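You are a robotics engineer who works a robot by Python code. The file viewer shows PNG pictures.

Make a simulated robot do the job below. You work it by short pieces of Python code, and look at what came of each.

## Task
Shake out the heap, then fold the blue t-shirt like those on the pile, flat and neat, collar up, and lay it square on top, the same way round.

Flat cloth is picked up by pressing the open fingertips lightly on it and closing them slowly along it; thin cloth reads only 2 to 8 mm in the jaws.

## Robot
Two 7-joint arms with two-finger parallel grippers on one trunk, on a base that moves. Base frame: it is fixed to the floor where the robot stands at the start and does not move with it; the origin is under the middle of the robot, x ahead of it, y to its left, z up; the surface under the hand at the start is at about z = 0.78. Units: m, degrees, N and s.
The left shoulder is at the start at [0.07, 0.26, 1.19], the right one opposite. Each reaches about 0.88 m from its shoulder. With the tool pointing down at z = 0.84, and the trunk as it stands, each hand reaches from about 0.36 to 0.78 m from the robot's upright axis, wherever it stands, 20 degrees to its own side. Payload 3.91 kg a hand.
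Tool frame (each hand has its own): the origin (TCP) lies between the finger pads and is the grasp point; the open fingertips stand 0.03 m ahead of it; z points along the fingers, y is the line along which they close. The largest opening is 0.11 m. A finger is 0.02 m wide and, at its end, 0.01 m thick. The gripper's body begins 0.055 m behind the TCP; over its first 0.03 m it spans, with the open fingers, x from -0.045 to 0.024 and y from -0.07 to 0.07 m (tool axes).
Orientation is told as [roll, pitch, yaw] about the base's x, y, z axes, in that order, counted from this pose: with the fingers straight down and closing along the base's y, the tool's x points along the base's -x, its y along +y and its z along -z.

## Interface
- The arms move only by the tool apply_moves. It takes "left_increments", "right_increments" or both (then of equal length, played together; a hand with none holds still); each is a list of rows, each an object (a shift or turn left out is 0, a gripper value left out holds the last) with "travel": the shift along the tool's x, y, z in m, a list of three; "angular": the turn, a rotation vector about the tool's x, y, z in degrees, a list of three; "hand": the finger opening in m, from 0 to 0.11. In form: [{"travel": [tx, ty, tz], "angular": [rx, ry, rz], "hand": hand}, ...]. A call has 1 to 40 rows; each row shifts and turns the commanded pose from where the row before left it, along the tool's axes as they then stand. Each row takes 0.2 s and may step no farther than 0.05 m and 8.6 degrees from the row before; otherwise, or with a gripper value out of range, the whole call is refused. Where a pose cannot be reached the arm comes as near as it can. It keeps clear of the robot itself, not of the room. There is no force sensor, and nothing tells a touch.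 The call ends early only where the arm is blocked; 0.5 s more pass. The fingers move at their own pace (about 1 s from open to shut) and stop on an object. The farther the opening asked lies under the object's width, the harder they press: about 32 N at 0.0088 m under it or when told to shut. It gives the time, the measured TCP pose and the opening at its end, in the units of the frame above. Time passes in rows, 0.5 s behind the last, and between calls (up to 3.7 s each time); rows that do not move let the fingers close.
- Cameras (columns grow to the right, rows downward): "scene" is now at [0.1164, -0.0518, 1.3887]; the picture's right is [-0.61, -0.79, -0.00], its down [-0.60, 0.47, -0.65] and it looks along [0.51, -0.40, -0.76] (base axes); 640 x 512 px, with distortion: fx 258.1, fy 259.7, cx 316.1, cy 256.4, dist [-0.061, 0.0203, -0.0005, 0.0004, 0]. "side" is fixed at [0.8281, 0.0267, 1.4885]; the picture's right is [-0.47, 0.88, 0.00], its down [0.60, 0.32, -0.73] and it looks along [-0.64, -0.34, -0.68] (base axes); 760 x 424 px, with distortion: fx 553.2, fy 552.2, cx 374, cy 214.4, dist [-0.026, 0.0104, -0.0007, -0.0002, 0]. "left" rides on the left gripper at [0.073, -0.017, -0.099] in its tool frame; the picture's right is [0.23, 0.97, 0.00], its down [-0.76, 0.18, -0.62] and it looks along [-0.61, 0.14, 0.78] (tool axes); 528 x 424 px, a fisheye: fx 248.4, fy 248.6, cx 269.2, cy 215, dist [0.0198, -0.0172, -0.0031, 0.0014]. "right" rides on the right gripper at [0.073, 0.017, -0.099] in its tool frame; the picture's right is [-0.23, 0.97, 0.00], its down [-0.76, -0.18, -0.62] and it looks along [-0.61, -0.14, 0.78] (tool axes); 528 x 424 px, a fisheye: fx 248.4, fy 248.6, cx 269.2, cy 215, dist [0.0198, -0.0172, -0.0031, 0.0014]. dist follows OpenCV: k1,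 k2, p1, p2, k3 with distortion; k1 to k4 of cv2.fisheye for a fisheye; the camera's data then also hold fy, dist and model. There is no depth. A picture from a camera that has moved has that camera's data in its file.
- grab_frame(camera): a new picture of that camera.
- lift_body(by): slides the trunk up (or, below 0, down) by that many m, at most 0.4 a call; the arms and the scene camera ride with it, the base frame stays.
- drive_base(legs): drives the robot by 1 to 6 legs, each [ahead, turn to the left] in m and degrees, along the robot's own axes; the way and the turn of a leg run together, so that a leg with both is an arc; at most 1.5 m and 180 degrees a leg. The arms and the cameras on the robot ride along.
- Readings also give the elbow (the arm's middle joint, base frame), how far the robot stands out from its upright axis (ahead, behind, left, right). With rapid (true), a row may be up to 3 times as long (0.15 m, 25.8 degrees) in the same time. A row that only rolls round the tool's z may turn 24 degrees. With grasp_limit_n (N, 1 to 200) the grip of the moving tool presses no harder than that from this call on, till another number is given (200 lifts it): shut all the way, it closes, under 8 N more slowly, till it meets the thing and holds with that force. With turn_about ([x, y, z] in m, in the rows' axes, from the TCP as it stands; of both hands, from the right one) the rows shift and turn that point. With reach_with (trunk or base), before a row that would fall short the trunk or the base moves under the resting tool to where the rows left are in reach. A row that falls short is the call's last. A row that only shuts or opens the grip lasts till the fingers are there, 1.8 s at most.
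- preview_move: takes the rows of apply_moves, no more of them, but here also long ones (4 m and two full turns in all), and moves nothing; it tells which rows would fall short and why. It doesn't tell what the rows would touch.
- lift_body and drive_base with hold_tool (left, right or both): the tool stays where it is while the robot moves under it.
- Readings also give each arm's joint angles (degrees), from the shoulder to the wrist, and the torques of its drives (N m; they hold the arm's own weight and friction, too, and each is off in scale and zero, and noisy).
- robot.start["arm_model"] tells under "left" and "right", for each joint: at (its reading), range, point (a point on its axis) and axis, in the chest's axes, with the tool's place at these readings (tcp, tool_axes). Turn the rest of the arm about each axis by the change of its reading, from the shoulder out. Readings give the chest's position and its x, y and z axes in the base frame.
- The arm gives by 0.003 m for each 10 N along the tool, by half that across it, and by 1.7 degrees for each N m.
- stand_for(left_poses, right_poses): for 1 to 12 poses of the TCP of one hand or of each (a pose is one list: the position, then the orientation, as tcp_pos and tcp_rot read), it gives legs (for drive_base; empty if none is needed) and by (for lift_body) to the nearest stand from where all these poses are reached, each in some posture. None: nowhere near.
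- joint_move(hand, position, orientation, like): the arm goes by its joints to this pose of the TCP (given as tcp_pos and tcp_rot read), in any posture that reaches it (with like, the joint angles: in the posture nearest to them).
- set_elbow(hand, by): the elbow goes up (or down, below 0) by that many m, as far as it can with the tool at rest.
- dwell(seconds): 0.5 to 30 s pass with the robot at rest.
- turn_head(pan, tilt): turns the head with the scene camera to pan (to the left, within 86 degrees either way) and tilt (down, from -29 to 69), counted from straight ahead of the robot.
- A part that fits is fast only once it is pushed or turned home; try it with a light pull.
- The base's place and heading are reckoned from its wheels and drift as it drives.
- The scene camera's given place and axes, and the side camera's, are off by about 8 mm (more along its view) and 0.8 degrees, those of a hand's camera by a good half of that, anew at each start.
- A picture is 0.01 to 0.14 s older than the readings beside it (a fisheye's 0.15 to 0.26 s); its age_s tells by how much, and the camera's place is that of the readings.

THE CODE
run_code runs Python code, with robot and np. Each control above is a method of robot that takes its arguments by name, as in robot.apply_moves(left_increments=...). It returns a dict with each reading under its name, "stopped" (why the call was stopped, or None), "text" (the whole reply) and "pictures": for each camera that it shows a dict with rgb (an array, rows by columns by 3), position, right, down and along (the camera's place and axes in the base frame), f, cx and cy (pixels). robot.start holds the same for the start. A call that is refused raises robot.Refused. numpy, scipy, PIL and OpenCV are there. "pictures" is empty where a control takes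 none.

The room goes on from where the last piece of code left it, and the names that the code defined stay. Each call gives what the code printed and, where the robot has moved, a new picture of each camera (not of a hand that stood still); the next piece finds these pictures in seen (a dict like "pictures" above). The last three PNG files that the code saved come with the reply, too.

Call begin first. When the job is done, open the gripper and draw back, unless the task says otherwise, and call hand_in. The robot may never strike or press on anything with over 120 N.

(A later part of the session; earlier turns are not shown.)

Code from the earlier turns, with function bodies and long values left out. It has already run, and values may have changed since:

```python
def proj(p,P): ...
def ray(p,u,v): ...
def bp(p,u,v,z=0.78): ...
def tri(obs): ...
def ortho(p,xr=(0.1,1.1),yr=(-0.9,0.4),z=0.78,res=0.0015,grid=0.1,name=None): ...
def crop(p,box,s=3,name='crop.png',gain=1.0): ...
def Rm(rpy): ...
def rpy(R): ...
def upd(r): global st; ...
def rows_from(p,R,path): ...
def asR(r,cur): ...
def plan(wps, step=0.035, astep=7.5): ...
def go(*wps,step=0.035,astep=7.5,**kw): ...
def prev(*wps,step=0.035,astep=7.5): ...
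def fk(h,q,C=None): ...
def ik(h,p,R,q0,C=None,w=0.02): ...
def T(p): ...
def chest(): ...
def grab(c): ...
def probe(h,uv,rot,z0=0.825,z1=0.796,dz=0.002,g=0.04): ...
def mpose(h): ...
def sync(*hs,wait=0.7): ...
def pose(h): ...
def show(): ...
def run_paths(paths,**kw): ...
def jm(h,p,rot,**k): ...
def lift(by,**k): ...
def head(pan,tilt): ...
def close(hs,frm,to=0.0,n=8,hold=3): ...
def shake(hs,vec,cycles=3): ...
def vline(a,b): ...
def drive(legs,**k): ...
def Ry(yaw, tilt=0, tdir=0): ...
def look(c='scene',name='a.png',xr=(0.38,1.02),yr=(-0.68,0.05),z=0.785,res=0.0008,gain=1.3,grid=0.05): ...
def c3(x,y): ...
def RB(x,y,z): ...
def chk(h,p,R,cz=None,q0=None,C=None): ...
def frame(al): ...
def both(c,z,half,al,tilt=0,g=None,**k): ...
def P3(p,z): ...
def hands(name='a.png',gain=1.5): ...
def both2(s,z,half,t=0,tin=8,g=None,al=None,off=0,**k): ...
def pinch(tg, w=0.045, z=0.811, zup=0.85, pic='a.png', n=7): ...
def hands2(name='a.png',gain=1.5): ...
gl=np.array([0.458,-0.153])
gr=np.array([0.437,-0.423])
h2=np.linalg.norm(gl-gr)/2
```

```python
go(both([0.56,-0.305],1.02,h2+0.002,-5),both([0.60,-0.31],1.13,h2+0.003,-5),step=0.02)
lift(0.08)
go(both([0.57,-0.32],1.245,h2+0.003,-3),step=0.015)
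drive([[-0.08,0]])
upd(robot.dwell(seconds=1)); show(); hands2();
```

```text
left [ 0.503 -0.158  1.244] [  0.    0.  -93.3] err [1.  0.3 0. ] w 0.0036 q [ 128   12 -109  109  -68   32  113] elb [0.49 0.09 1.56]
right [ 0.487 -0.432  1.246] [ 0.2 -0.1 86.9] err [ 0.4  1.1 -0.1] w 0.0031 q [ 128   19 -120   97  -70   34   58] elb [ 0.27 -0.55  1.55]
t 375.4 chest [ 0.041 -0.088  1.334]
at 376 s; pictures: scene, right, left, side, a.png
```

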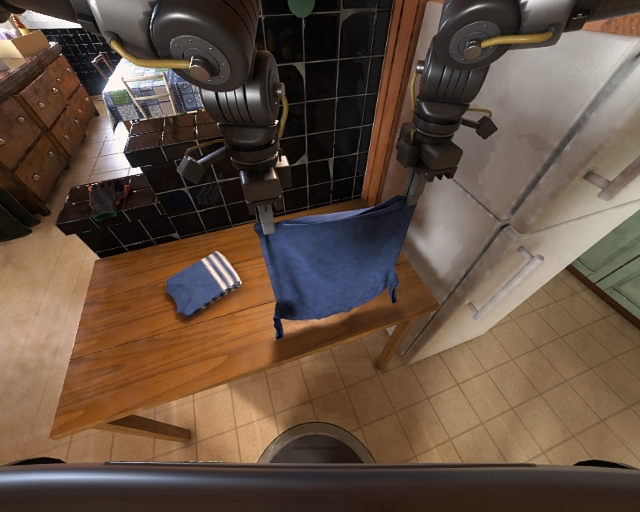

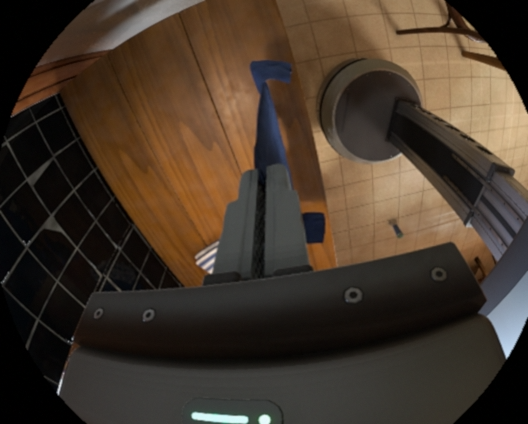

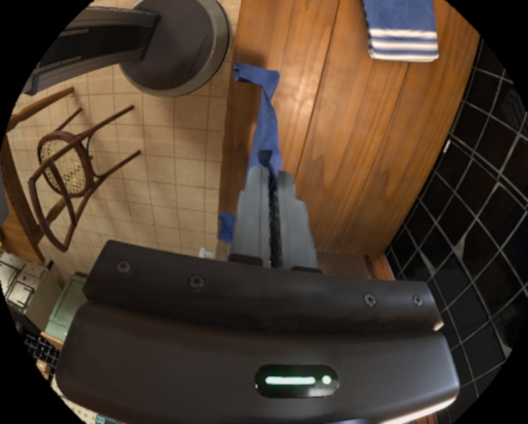

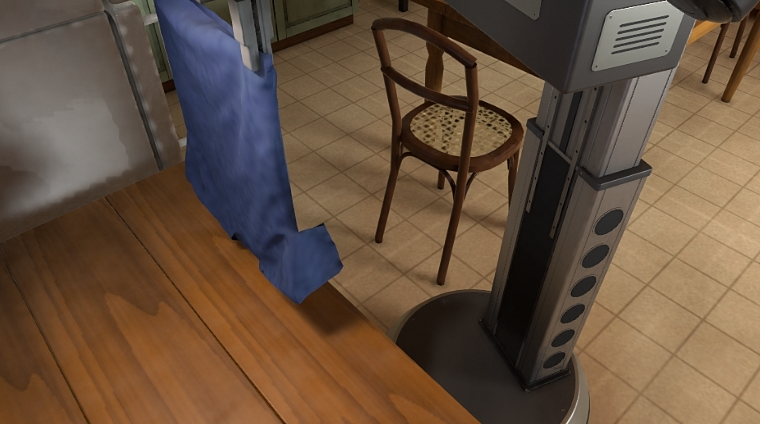

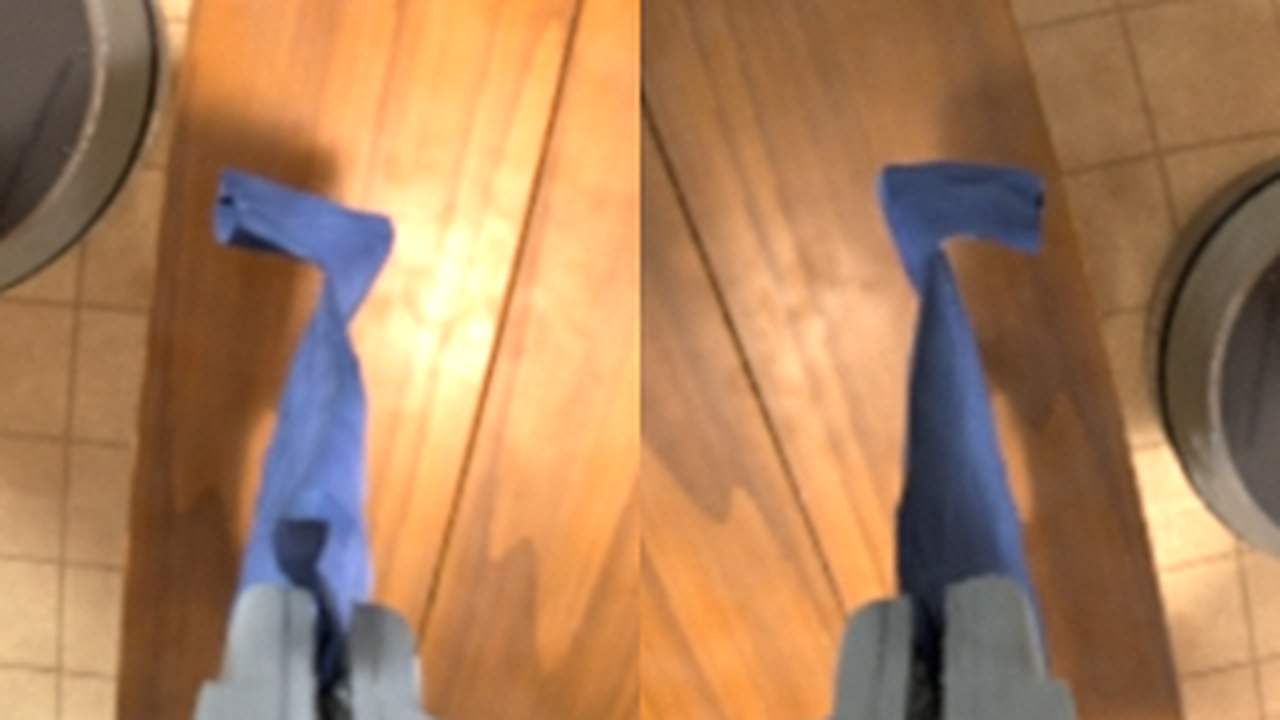

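```python
AL=15; A_,N_=frame(AL); C0=np.array([0.452,-0.365,0]); hh=h2+0.003
go(both(C0-A_*0.03+N_*0.02,1.245,hh,8),both(C0-A_*0.065,1.24,hh,AL,-8),step=0.015)
upd(robot.dwell(seconds=1))
go(both(C0-A_*0.065,1.18,hh,AL,-8),both(C0+A_*0.0,1.18,hh,AL,-5),both(C0+A_*0.06,1.14,hh,AL,-3),step=0.012); show()
crop(grab('side'),(60,130,400,424),3,'a.png',1.6)
```

```text
left [ 0.475 -0.216  1.137] [ -2.8   0.1 -74.9] err [ 0.7 -0.4 -3.1] w 0.0033 q [ 115    3 -111  106  -63   21  137] elb [0.52 0.01 1.49]
right [ 0.547 -0.484  1.139] [  2.9   0.  105. ] err [ 1.7 -0.5 -1.2] w 0.0027 q [ 115   14 -130   78  -65   32   28] elb [ 0.33 -0.53  1.47]
t 385.2 chest [ 0.041 -0.089  1.334]
at 386 s; pictures: scene, right, left, side, a.png
```

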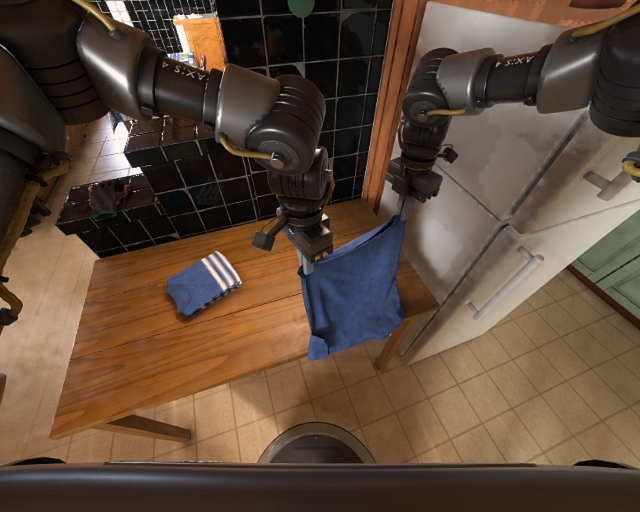

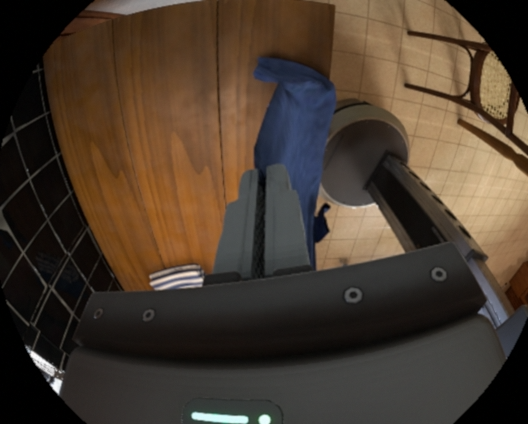

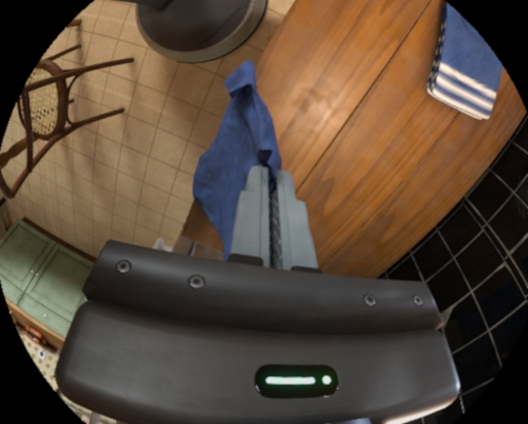

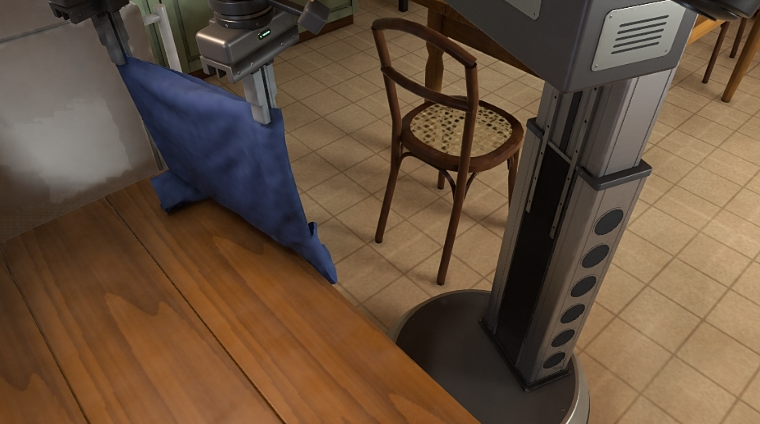

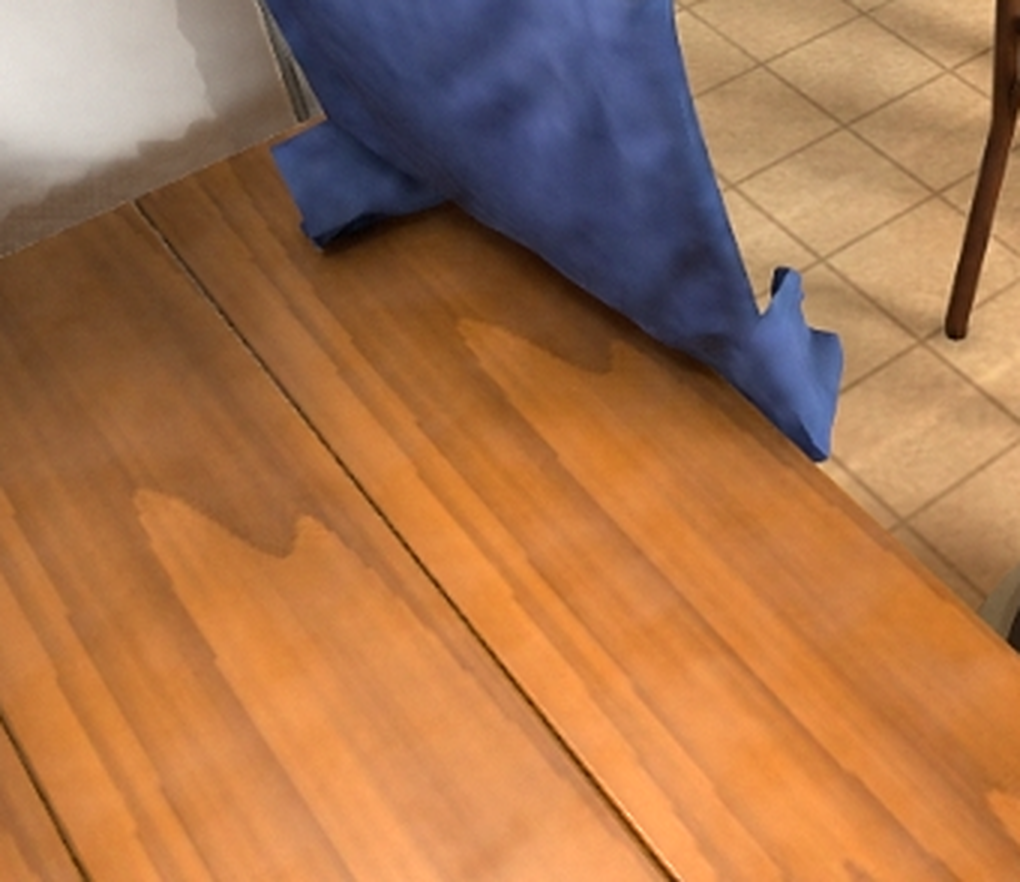

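```python
go(both(C0+A_*0.06,1.165,hh,AL,0),both(C0+A_*0.13,1.16,hh,AL,0),step=0.012); show()
crop(grab('side'),(40,130,380,424),3,'a.png',1.6)
```

```text
left [ 0.545 -0.199  1.16 ] [  0.   -0.1 -75.1] err [ 3.  -1.5  0.4] w 0.0033 q [ 117    6 -114   98  -66   24  125] elb [0.52 0.03 1.5 ]
right [ 0.616 -0.466  1.158] [ -0.1  -0.2 104.8] err [ 2.1 -1.2 -1.8] w 0.0027 q [ 112    3 -134   56  -65   42   20] elb [ 0.36 -0.47  1.46]
t 389.5 chest [ 0.041 -0.088  1.334]
at 390 s; pictures: scene, right, left, side, a.png
```

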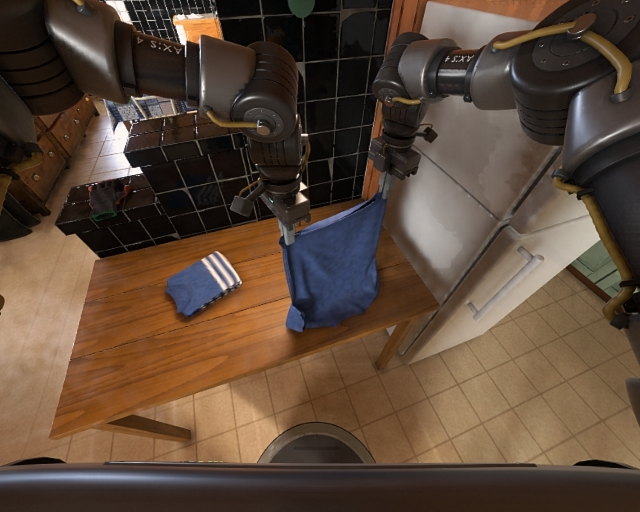

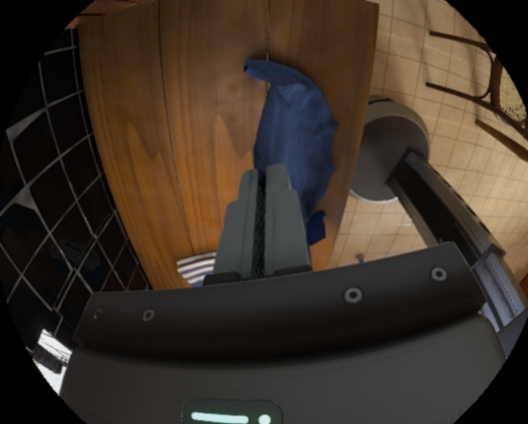

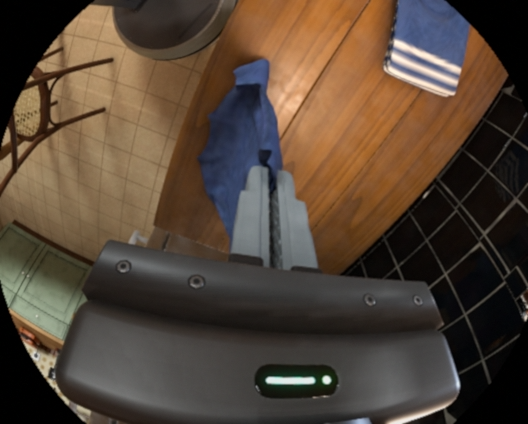

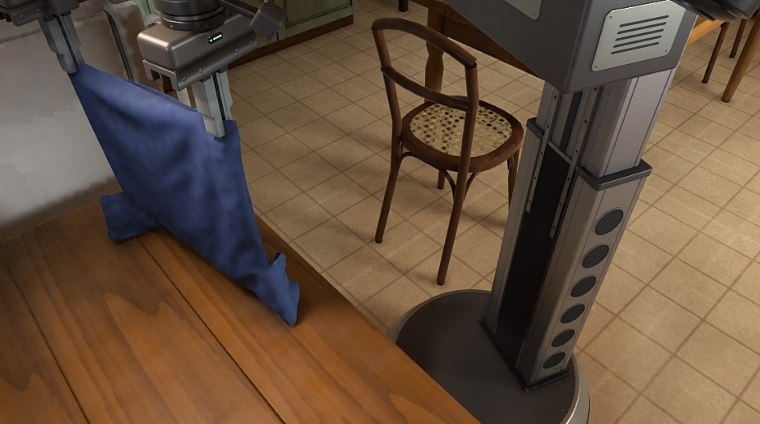

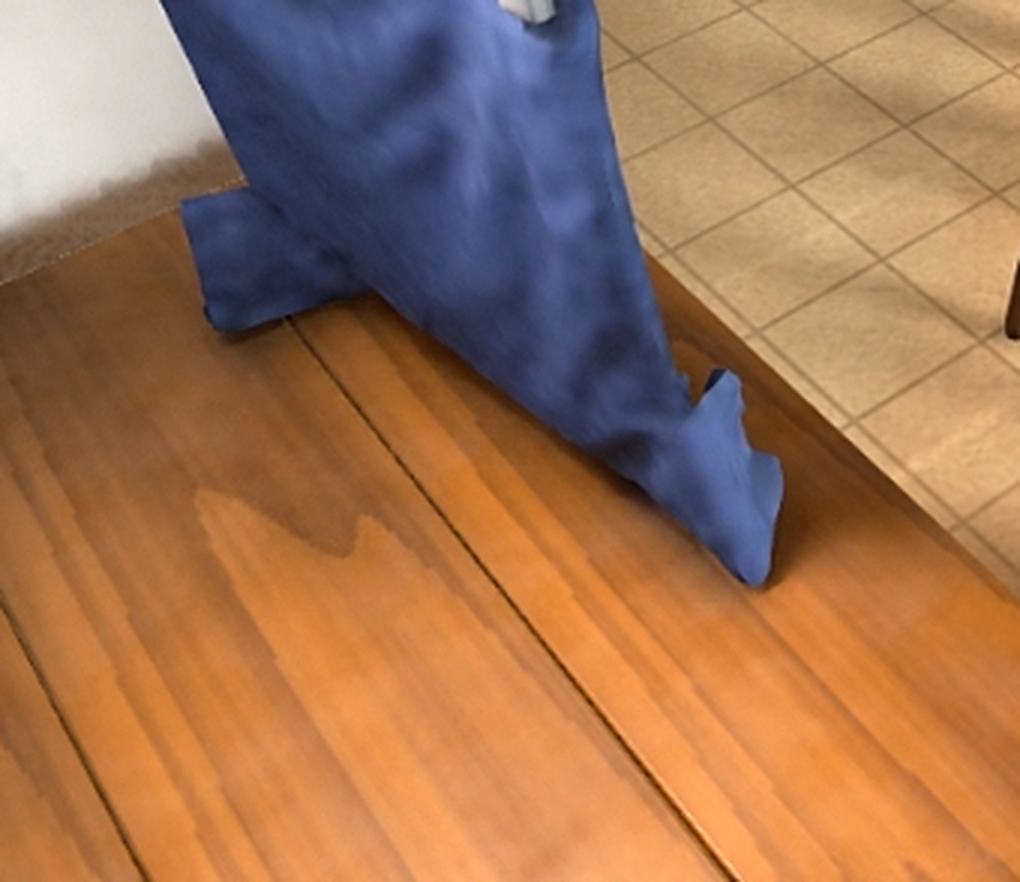

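```python
go(both(C0+A_*0.10,1.22,hh,AL,0),both(C0+A_*0.03-N_*0.07,1.22,hh,AL,0),step=0.012)
upd(robot.dwell(seconds=1))
go(both(C0+A_*0.04-N_*0.07,1.17,hh,AL,0),both(C0+A_*0.065-N_*0.06,1.14,hh,AL,0),step=0.012)
crop(grab('side'),(20,130,360,424),2.6,'a.png',1.6)
go(both(C0+A_*0.10-N_*0.015,1.11,hh,AL,0),step=0.01)
crop(grab('side'),(20,130,360,424),2.6,'b.png',1.6); show()
```

```text
left [ 0.519 -0.223  1.11 ] [  0.   -0.1 -75.1] err [ 2.3 -2.6  0. ] w 0.0033 q [ 112    2 -115   98  -63   18  130] elb [0.52 0.   1.46]
right [ 0.59  -0.487  1.108] [ -0.1  -0.2 104.8] err [ 2.1 -0.1 -2.4] w 0.0027 q [ 108   10 -127   65  -66   30   21] elb [ 0.35 -0.52  1.43]
t 401.4 chest [ 0.041 -0.089  1.336]
at 402 s; pictures: scene, right, left, side, a.png, b.png
```

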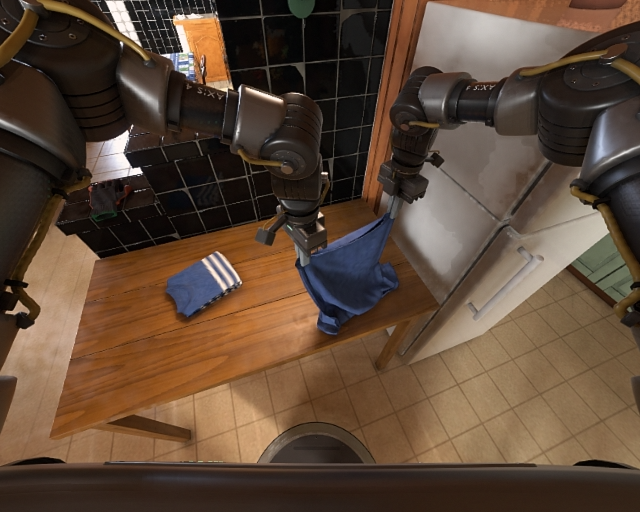

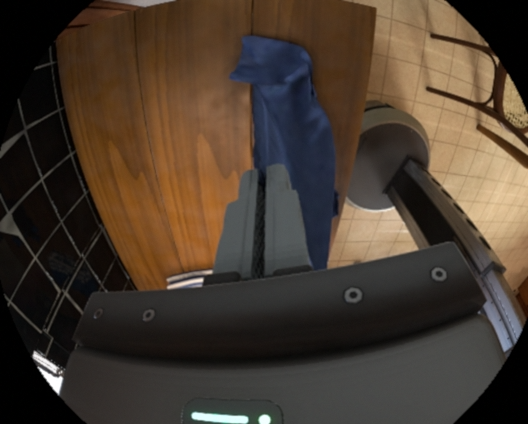

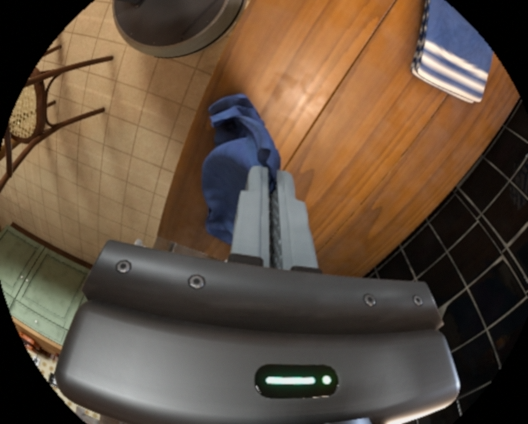

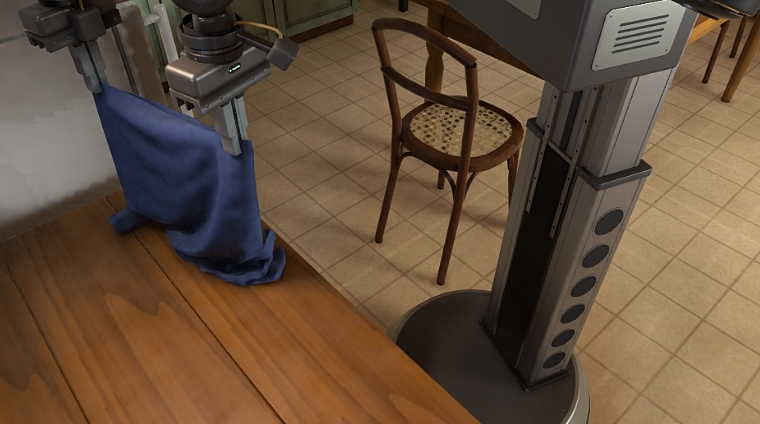

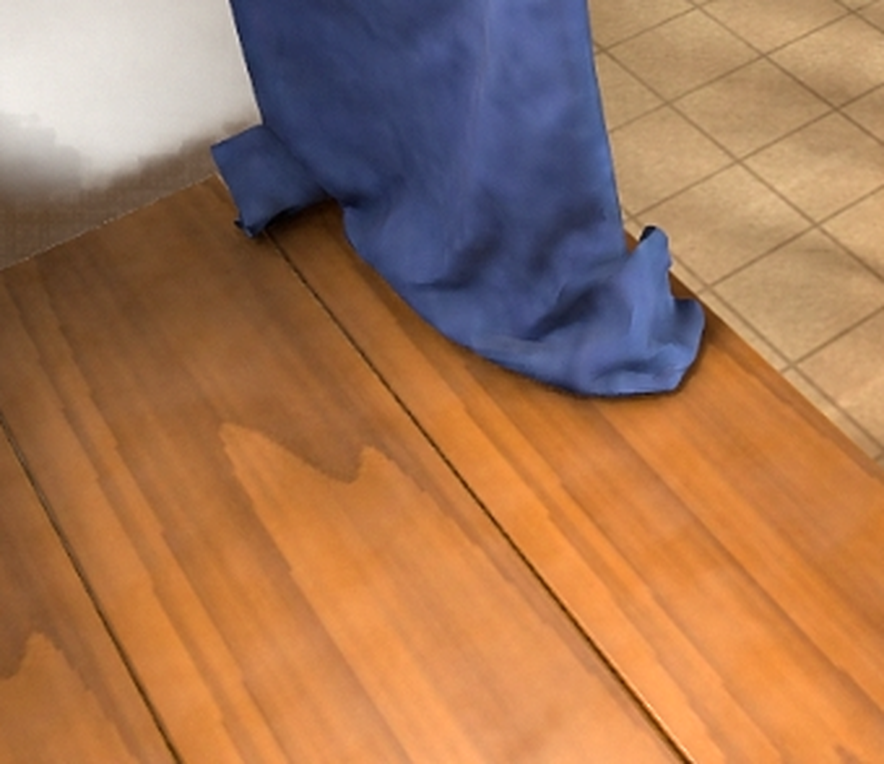

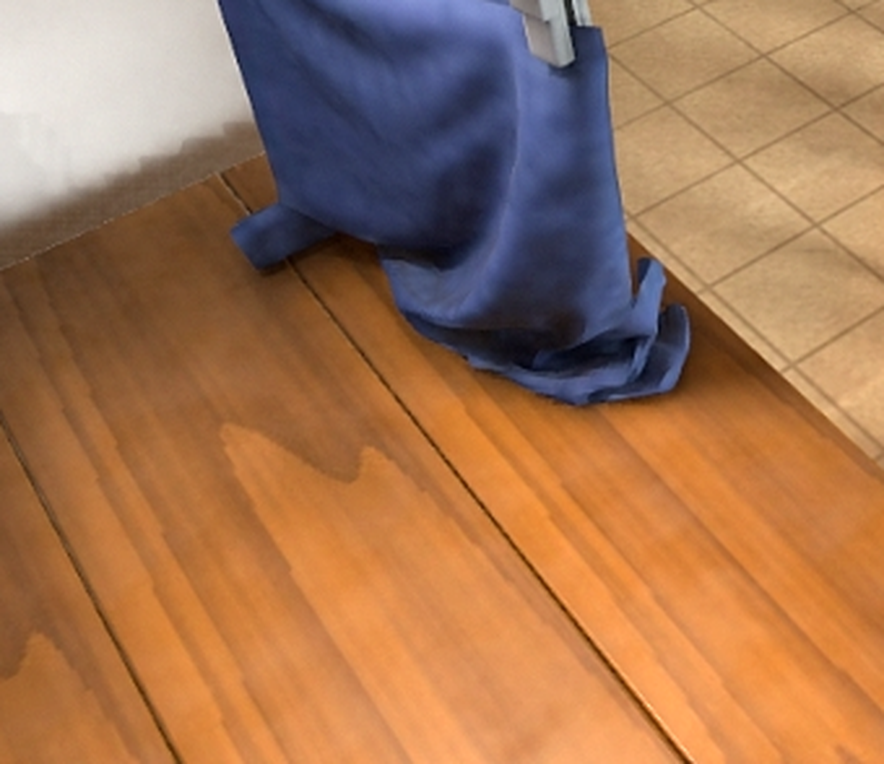

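```python
go(both(C0+A_*0.09+N_*0.01,1.225,hh,8,5),step=0.015)
drive([[0.05,0]],hold_tool='both')
go(both([0.66,-0.32],1.215,hh,0,22),step=0.015)
upd(robot.dwell(seconds=1))
go(both([0.655,-0.32],1.185,hh,0,22),both([0.60,-0.32],1.145,hh,0,15),both([0.48,-0.32],1.03,hh,0,3),both([0.44,-0.32],1.0,hh,0,0),step=0.015)
upd(robot.dwell(seconds=1)); show()
crop(grab('side'),(20,130,360,424),2.6,'a.png',1.6)
```

```text
left [ 0.44  -0.18   0.999] [ -0.1   0.1 -90.1] err [ 0.1  1.8 -1. ] w 0.0032 q [ 101   -2 -120  122  -59   -6  138] elb [ 0.58 -0.04  1.39]
right [ 0.441 -0.46   0.998] [ 0.   0.3 90. ] err [ 1.3 -1.4 -1.6] w 0.0026 q [ 100   29 -122  117  -62   -4   65] elb [ 0.34 -0.64  1.38]
t 418.5 chest [ 0.086 -0.104  1.332]
at 419 s; pictures: scene, right, left, side, a.png
```

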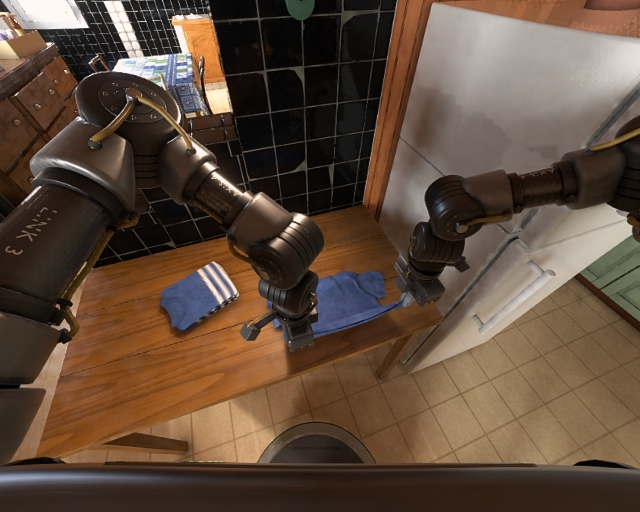

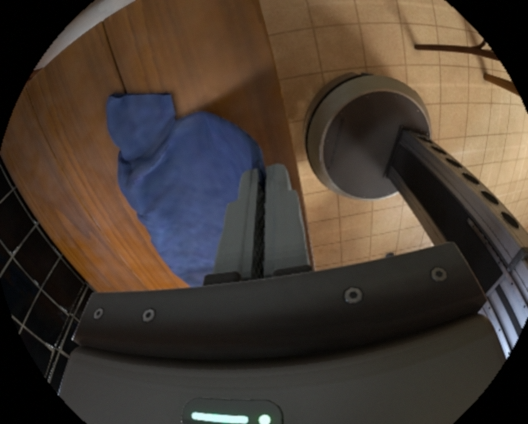

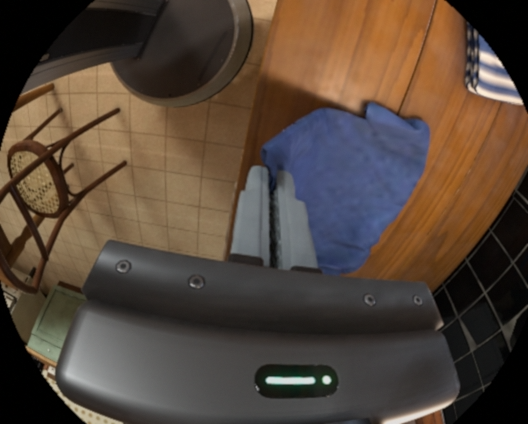

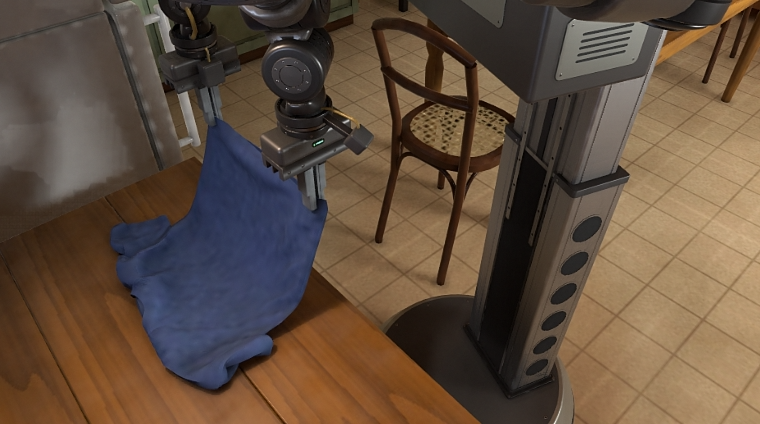

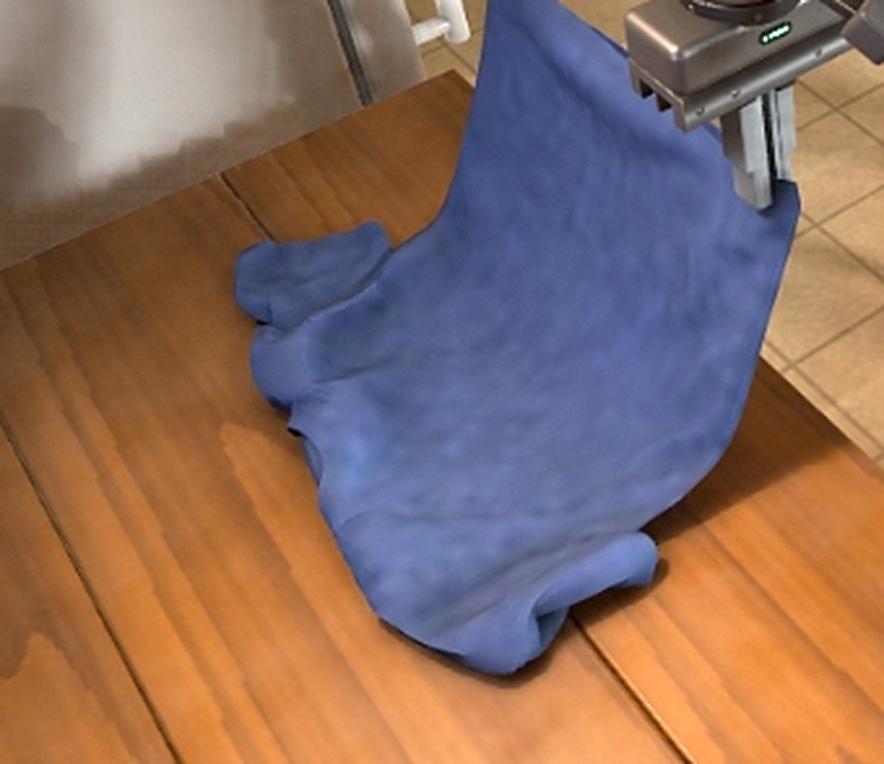

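```python
go(both([0.47,-0.32],1.10,hh,0,0),both([0.48,-0.325],1.19,hh,0,0),both([0.48,-0.33],1.235,hh,0,0),step=0.015)
upd(robot.dwell(seconds=1.5)); show(); hands2();
```

```text
left [ 0.479 -0.19   1.235] [ -0.1   0.1 -90.1] err [-1.4  1.2  0.2] w 0.0032 q [ 129    8 -105  118  -63   30  132] elb [0.53 0.04 1.57]
right [ 0.48  -0.468  1.236] [ 0.   0.3 90. ] err [0.2 0.1 0.6] w 0.0026 q [ 129   28 -117  110  -72   29   60] elb [ 0.28 -0.61  1.54]
t 424.7 chest [ 0.087 -0.105  1.336]
at 425 s; pictures: scene, right, left, side, a.png
```

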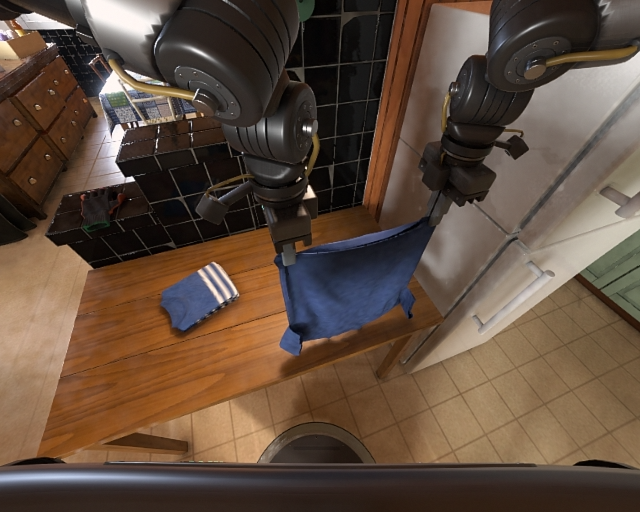

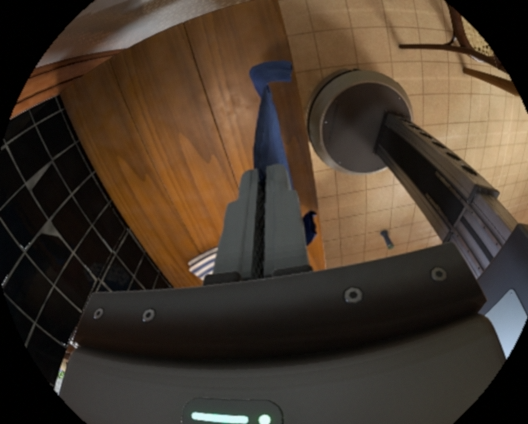

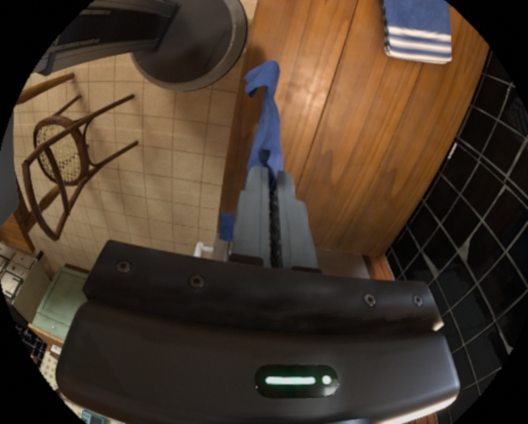

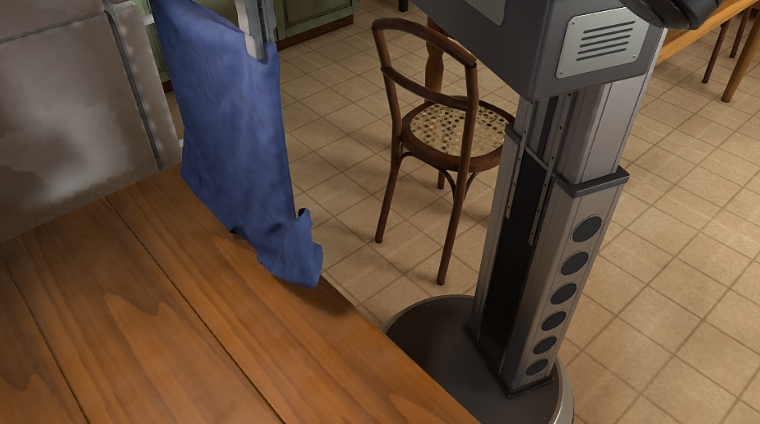

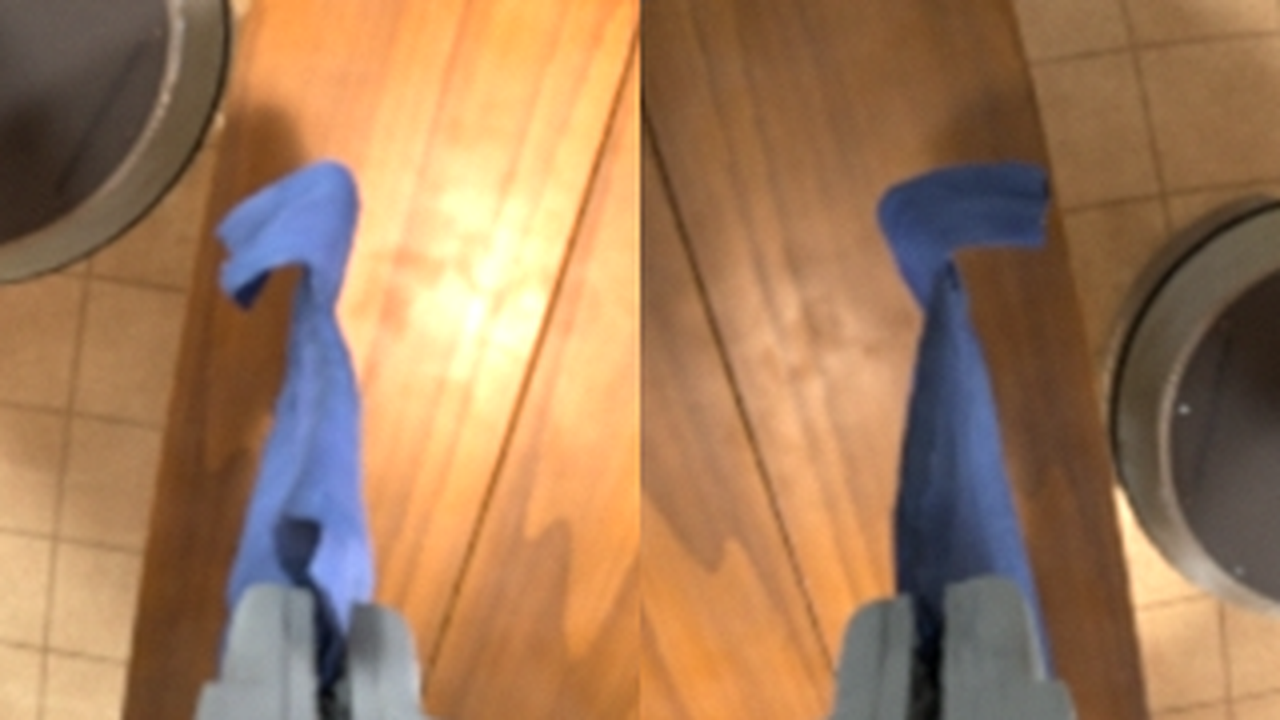

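```python
go(both([0.445,-0.345],1.235,hh,0,0),step=0.012)
drive([[-0.08,0]])
go(both([0.365,-0.335],1.22,hh,0,0),step=0.012); upd(robot.dwell(seconds=1))
go(both([0.365,-0.335],1.10,hh,0,0),both([0.46,-0.333],1.10,hh,0,0),step=0.012)
crop(grab('side'),(60,100,400,394),2.6,'a.png',1.6)
go(both([0.55,-0.325],1.06,hh,3,0),step=0.012); show()
crop(grab('side'),(60,100,400,394),2.6,'b.png',1.6)
```

```text
left [ 0.544 -0.187  1.061] [  0.2   0.2 -87.1] err [ 1.1 -0.5  1.4] w 0.0032 q [ 108    4 -125   91  -57   18  109] elb [0.51 0.02 1.44]
right [ 0.557 -0.464  1.061] [-0.   0.2 92.9] err [ 0.1 -0.9  1.4] w 0.0026 q [ 104   10 -128   66  -62   26   36] elb [ 0.33 -0.51  1.4 ]
t 439.7 chest [ 0.01  -0.078  1.335]
at 440 s; pictures: scene, right, left, side, a.png, b.png
```

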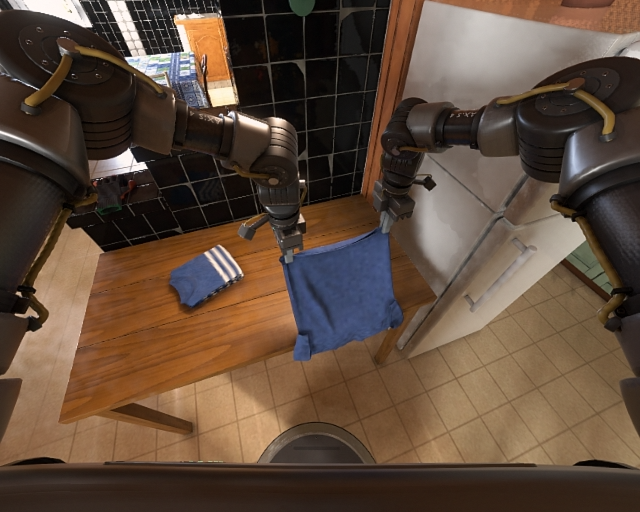

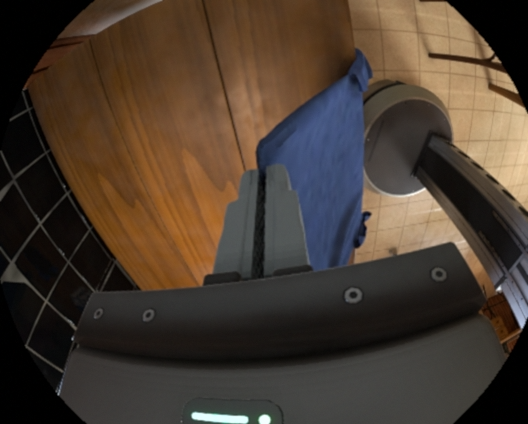

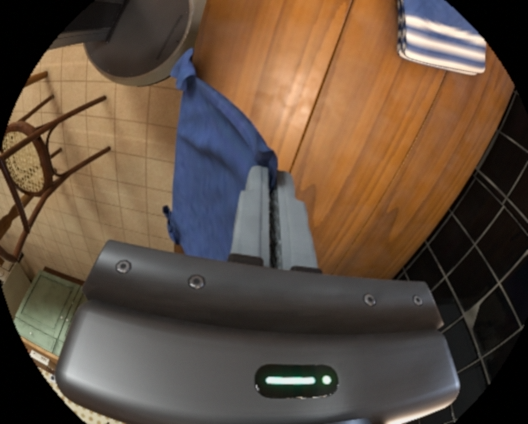

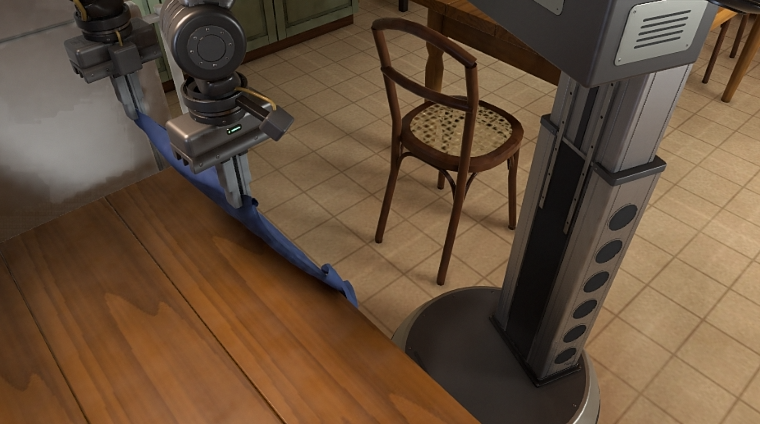

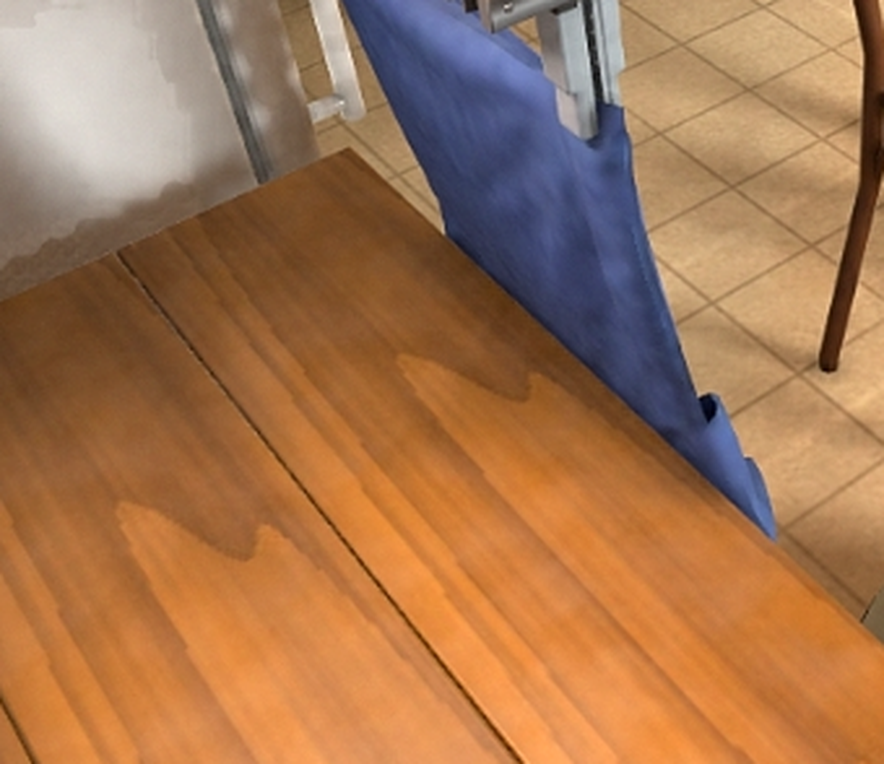

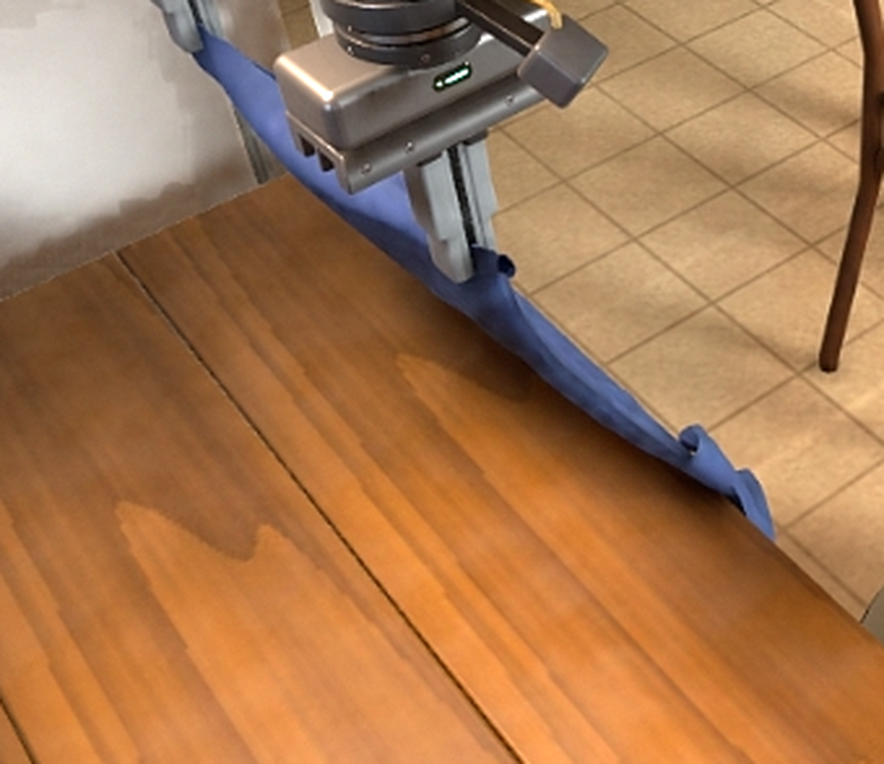

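```python
drive([[0.10,0]],hold_tool='both')
go(both([0.66,-0.305],0.97,hh,6,0),step=0.012)
lift(-0.12,hold_tool='both')
drive([[0.13,0]],hold_tool='both'); show()
go(both([0.75,-0.29],0.90,hh,8,0),step=0.012)
crop(grab('scene'),(200,200,440,400),4,'a.png',1.3); show()
```

```text
left [ 0.646 -0.167  0.971] [  0.    0.3 -84.3] err [0. 0. 0.] w 0.0032 q [ 114   15 -116  126  -62    8  132] elb [0.72 0.03 1.35]
right [ 0.677 -0.441  0.969] [-0.1 -0.1 96.3] err [0. 0. 0.] w 0.0026 q [ 107   16 -112   99  -70   13   57] elb [ 0.52 -0.61  1.3 ]
t 455.1 chest [ 0.221 -0.15   1.209]
left [ 0.731 -0.153  0.9  ] [  0.1  -0.1 -82.2] err [ 0.5 -0.6  0. ] w 0.0032 q [ 104   20 -122  110  -60    4  114] elb [0.75 0.05 1.28]
right [ 0.767 -0.426  0.901] [-0.2 -0.3 98.1] err [-2.   1.   0.7] w 0.0026 q [  98    2 -119   67  -66   18   40] elb [ 0.56 -0.53  1.24]
t 458.2 chest [ 0.221 -0.15   1.209]
at 458 s; pictures: scene, right, left, side, a.png
```

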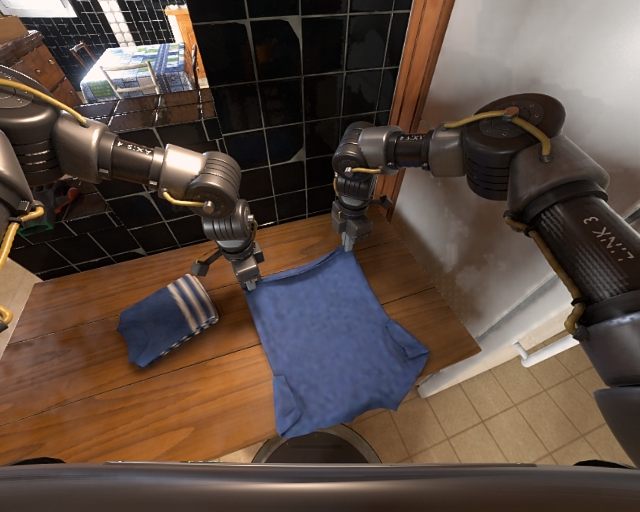

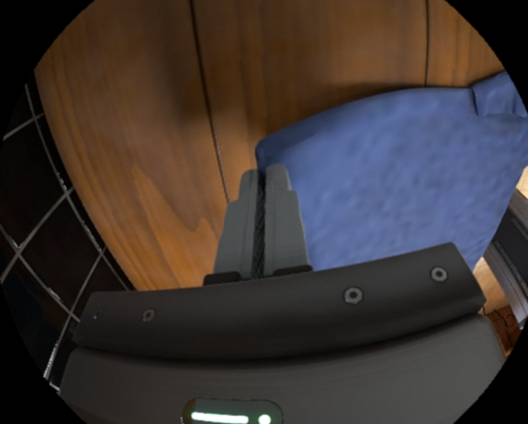

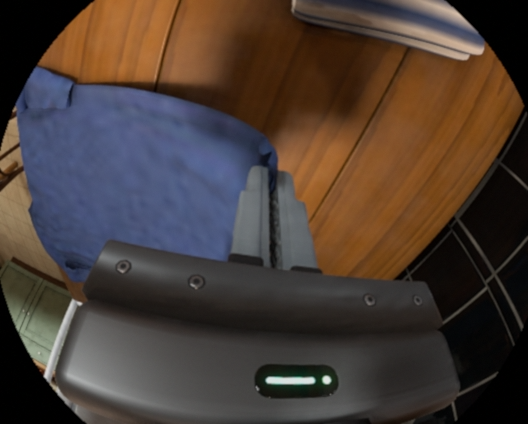

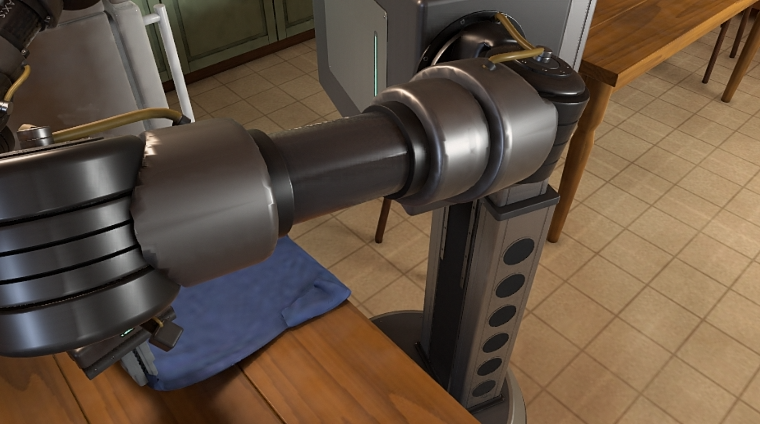

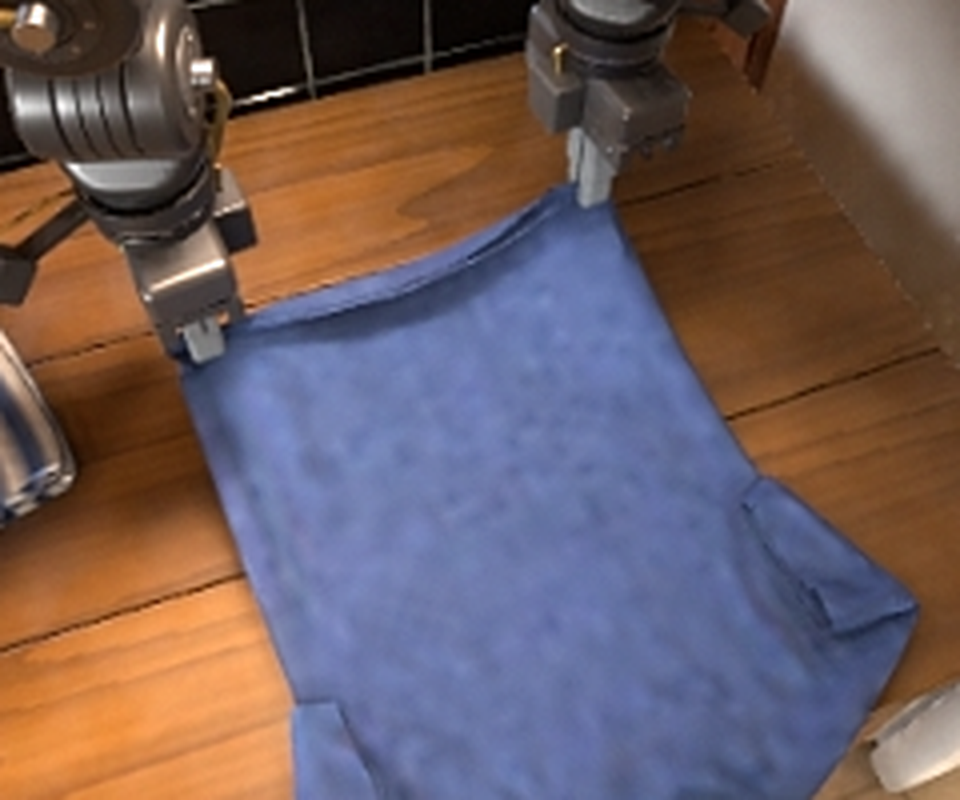

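```python
go(both([0.80,-0.283],0.85,hh+0.002,8,0),both([0.832,-0.278],0.822,hh+0.003,8,0),step=0.01); show()
look('scene','a.png',xr=(0.36,0.92),yr=(-0.62,-0.02),res=0.0007,gain=1.3); hands('b.png');
```

```text
['right hand out of reach, approached as far as the arm can: row 11 (row 11: joint 3 at its end (1 is at the shoulder); short by 0.003 m and 0.0 degrees)']
left [ 0.801 -0.141  0.834] [  0.1  -0.1 -82.2] err [0. 0. 0.] w 0.0032 q [  96   20 -126   91  -56    5   98] elb [0.75 0.05 1.23]
right [ 0.834 -0.421  0.835] [-0.2 -0.3 98.1] err [0. 0. 0.] w 0.0026 q [  84  -18 -146   21  -56   46   30] elb [ 0.58 -0.41  1.15]
t 461.9 chest [ 0.221 -0.15   1.207]
Traceback (most recent call last):
  File "code63", line 2, in <module>
    go(both([0.80,-0.283],0.85,hh+0.002,8,0),both([0.832,-0.278],0.822,hh+0.003,8,0),step=0.01); show()
    ~~^^^^^^^^^^^^^^^^^^^^^^^^^^^^^^^^^^^^^^^^^^^^^^^^^^^^^^^^^^^^^^^^^^^^^^^^^^^^^^^^^^^^^^^^^
  File "code3", line 53, in go
    def go(*wps,step=0.035,astep=7.5,**kw): return run_paths(plan(wps,step,astep),**kw)
                                                   ~~~~~~~~~^^^^^^^^^^^^^^^^^^^^^^^^^^^
  File "code14", line 19, in run_paths
    print(bad); sync(); show(); raise RuntimeError('move fell short')
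                                ^^^^^^^^^^^^^^^^^^^^^^^^^^^^^^^^^^^^^
RuntimeError: move fell short
at 462 s; pictures: scene, right, left, side
```

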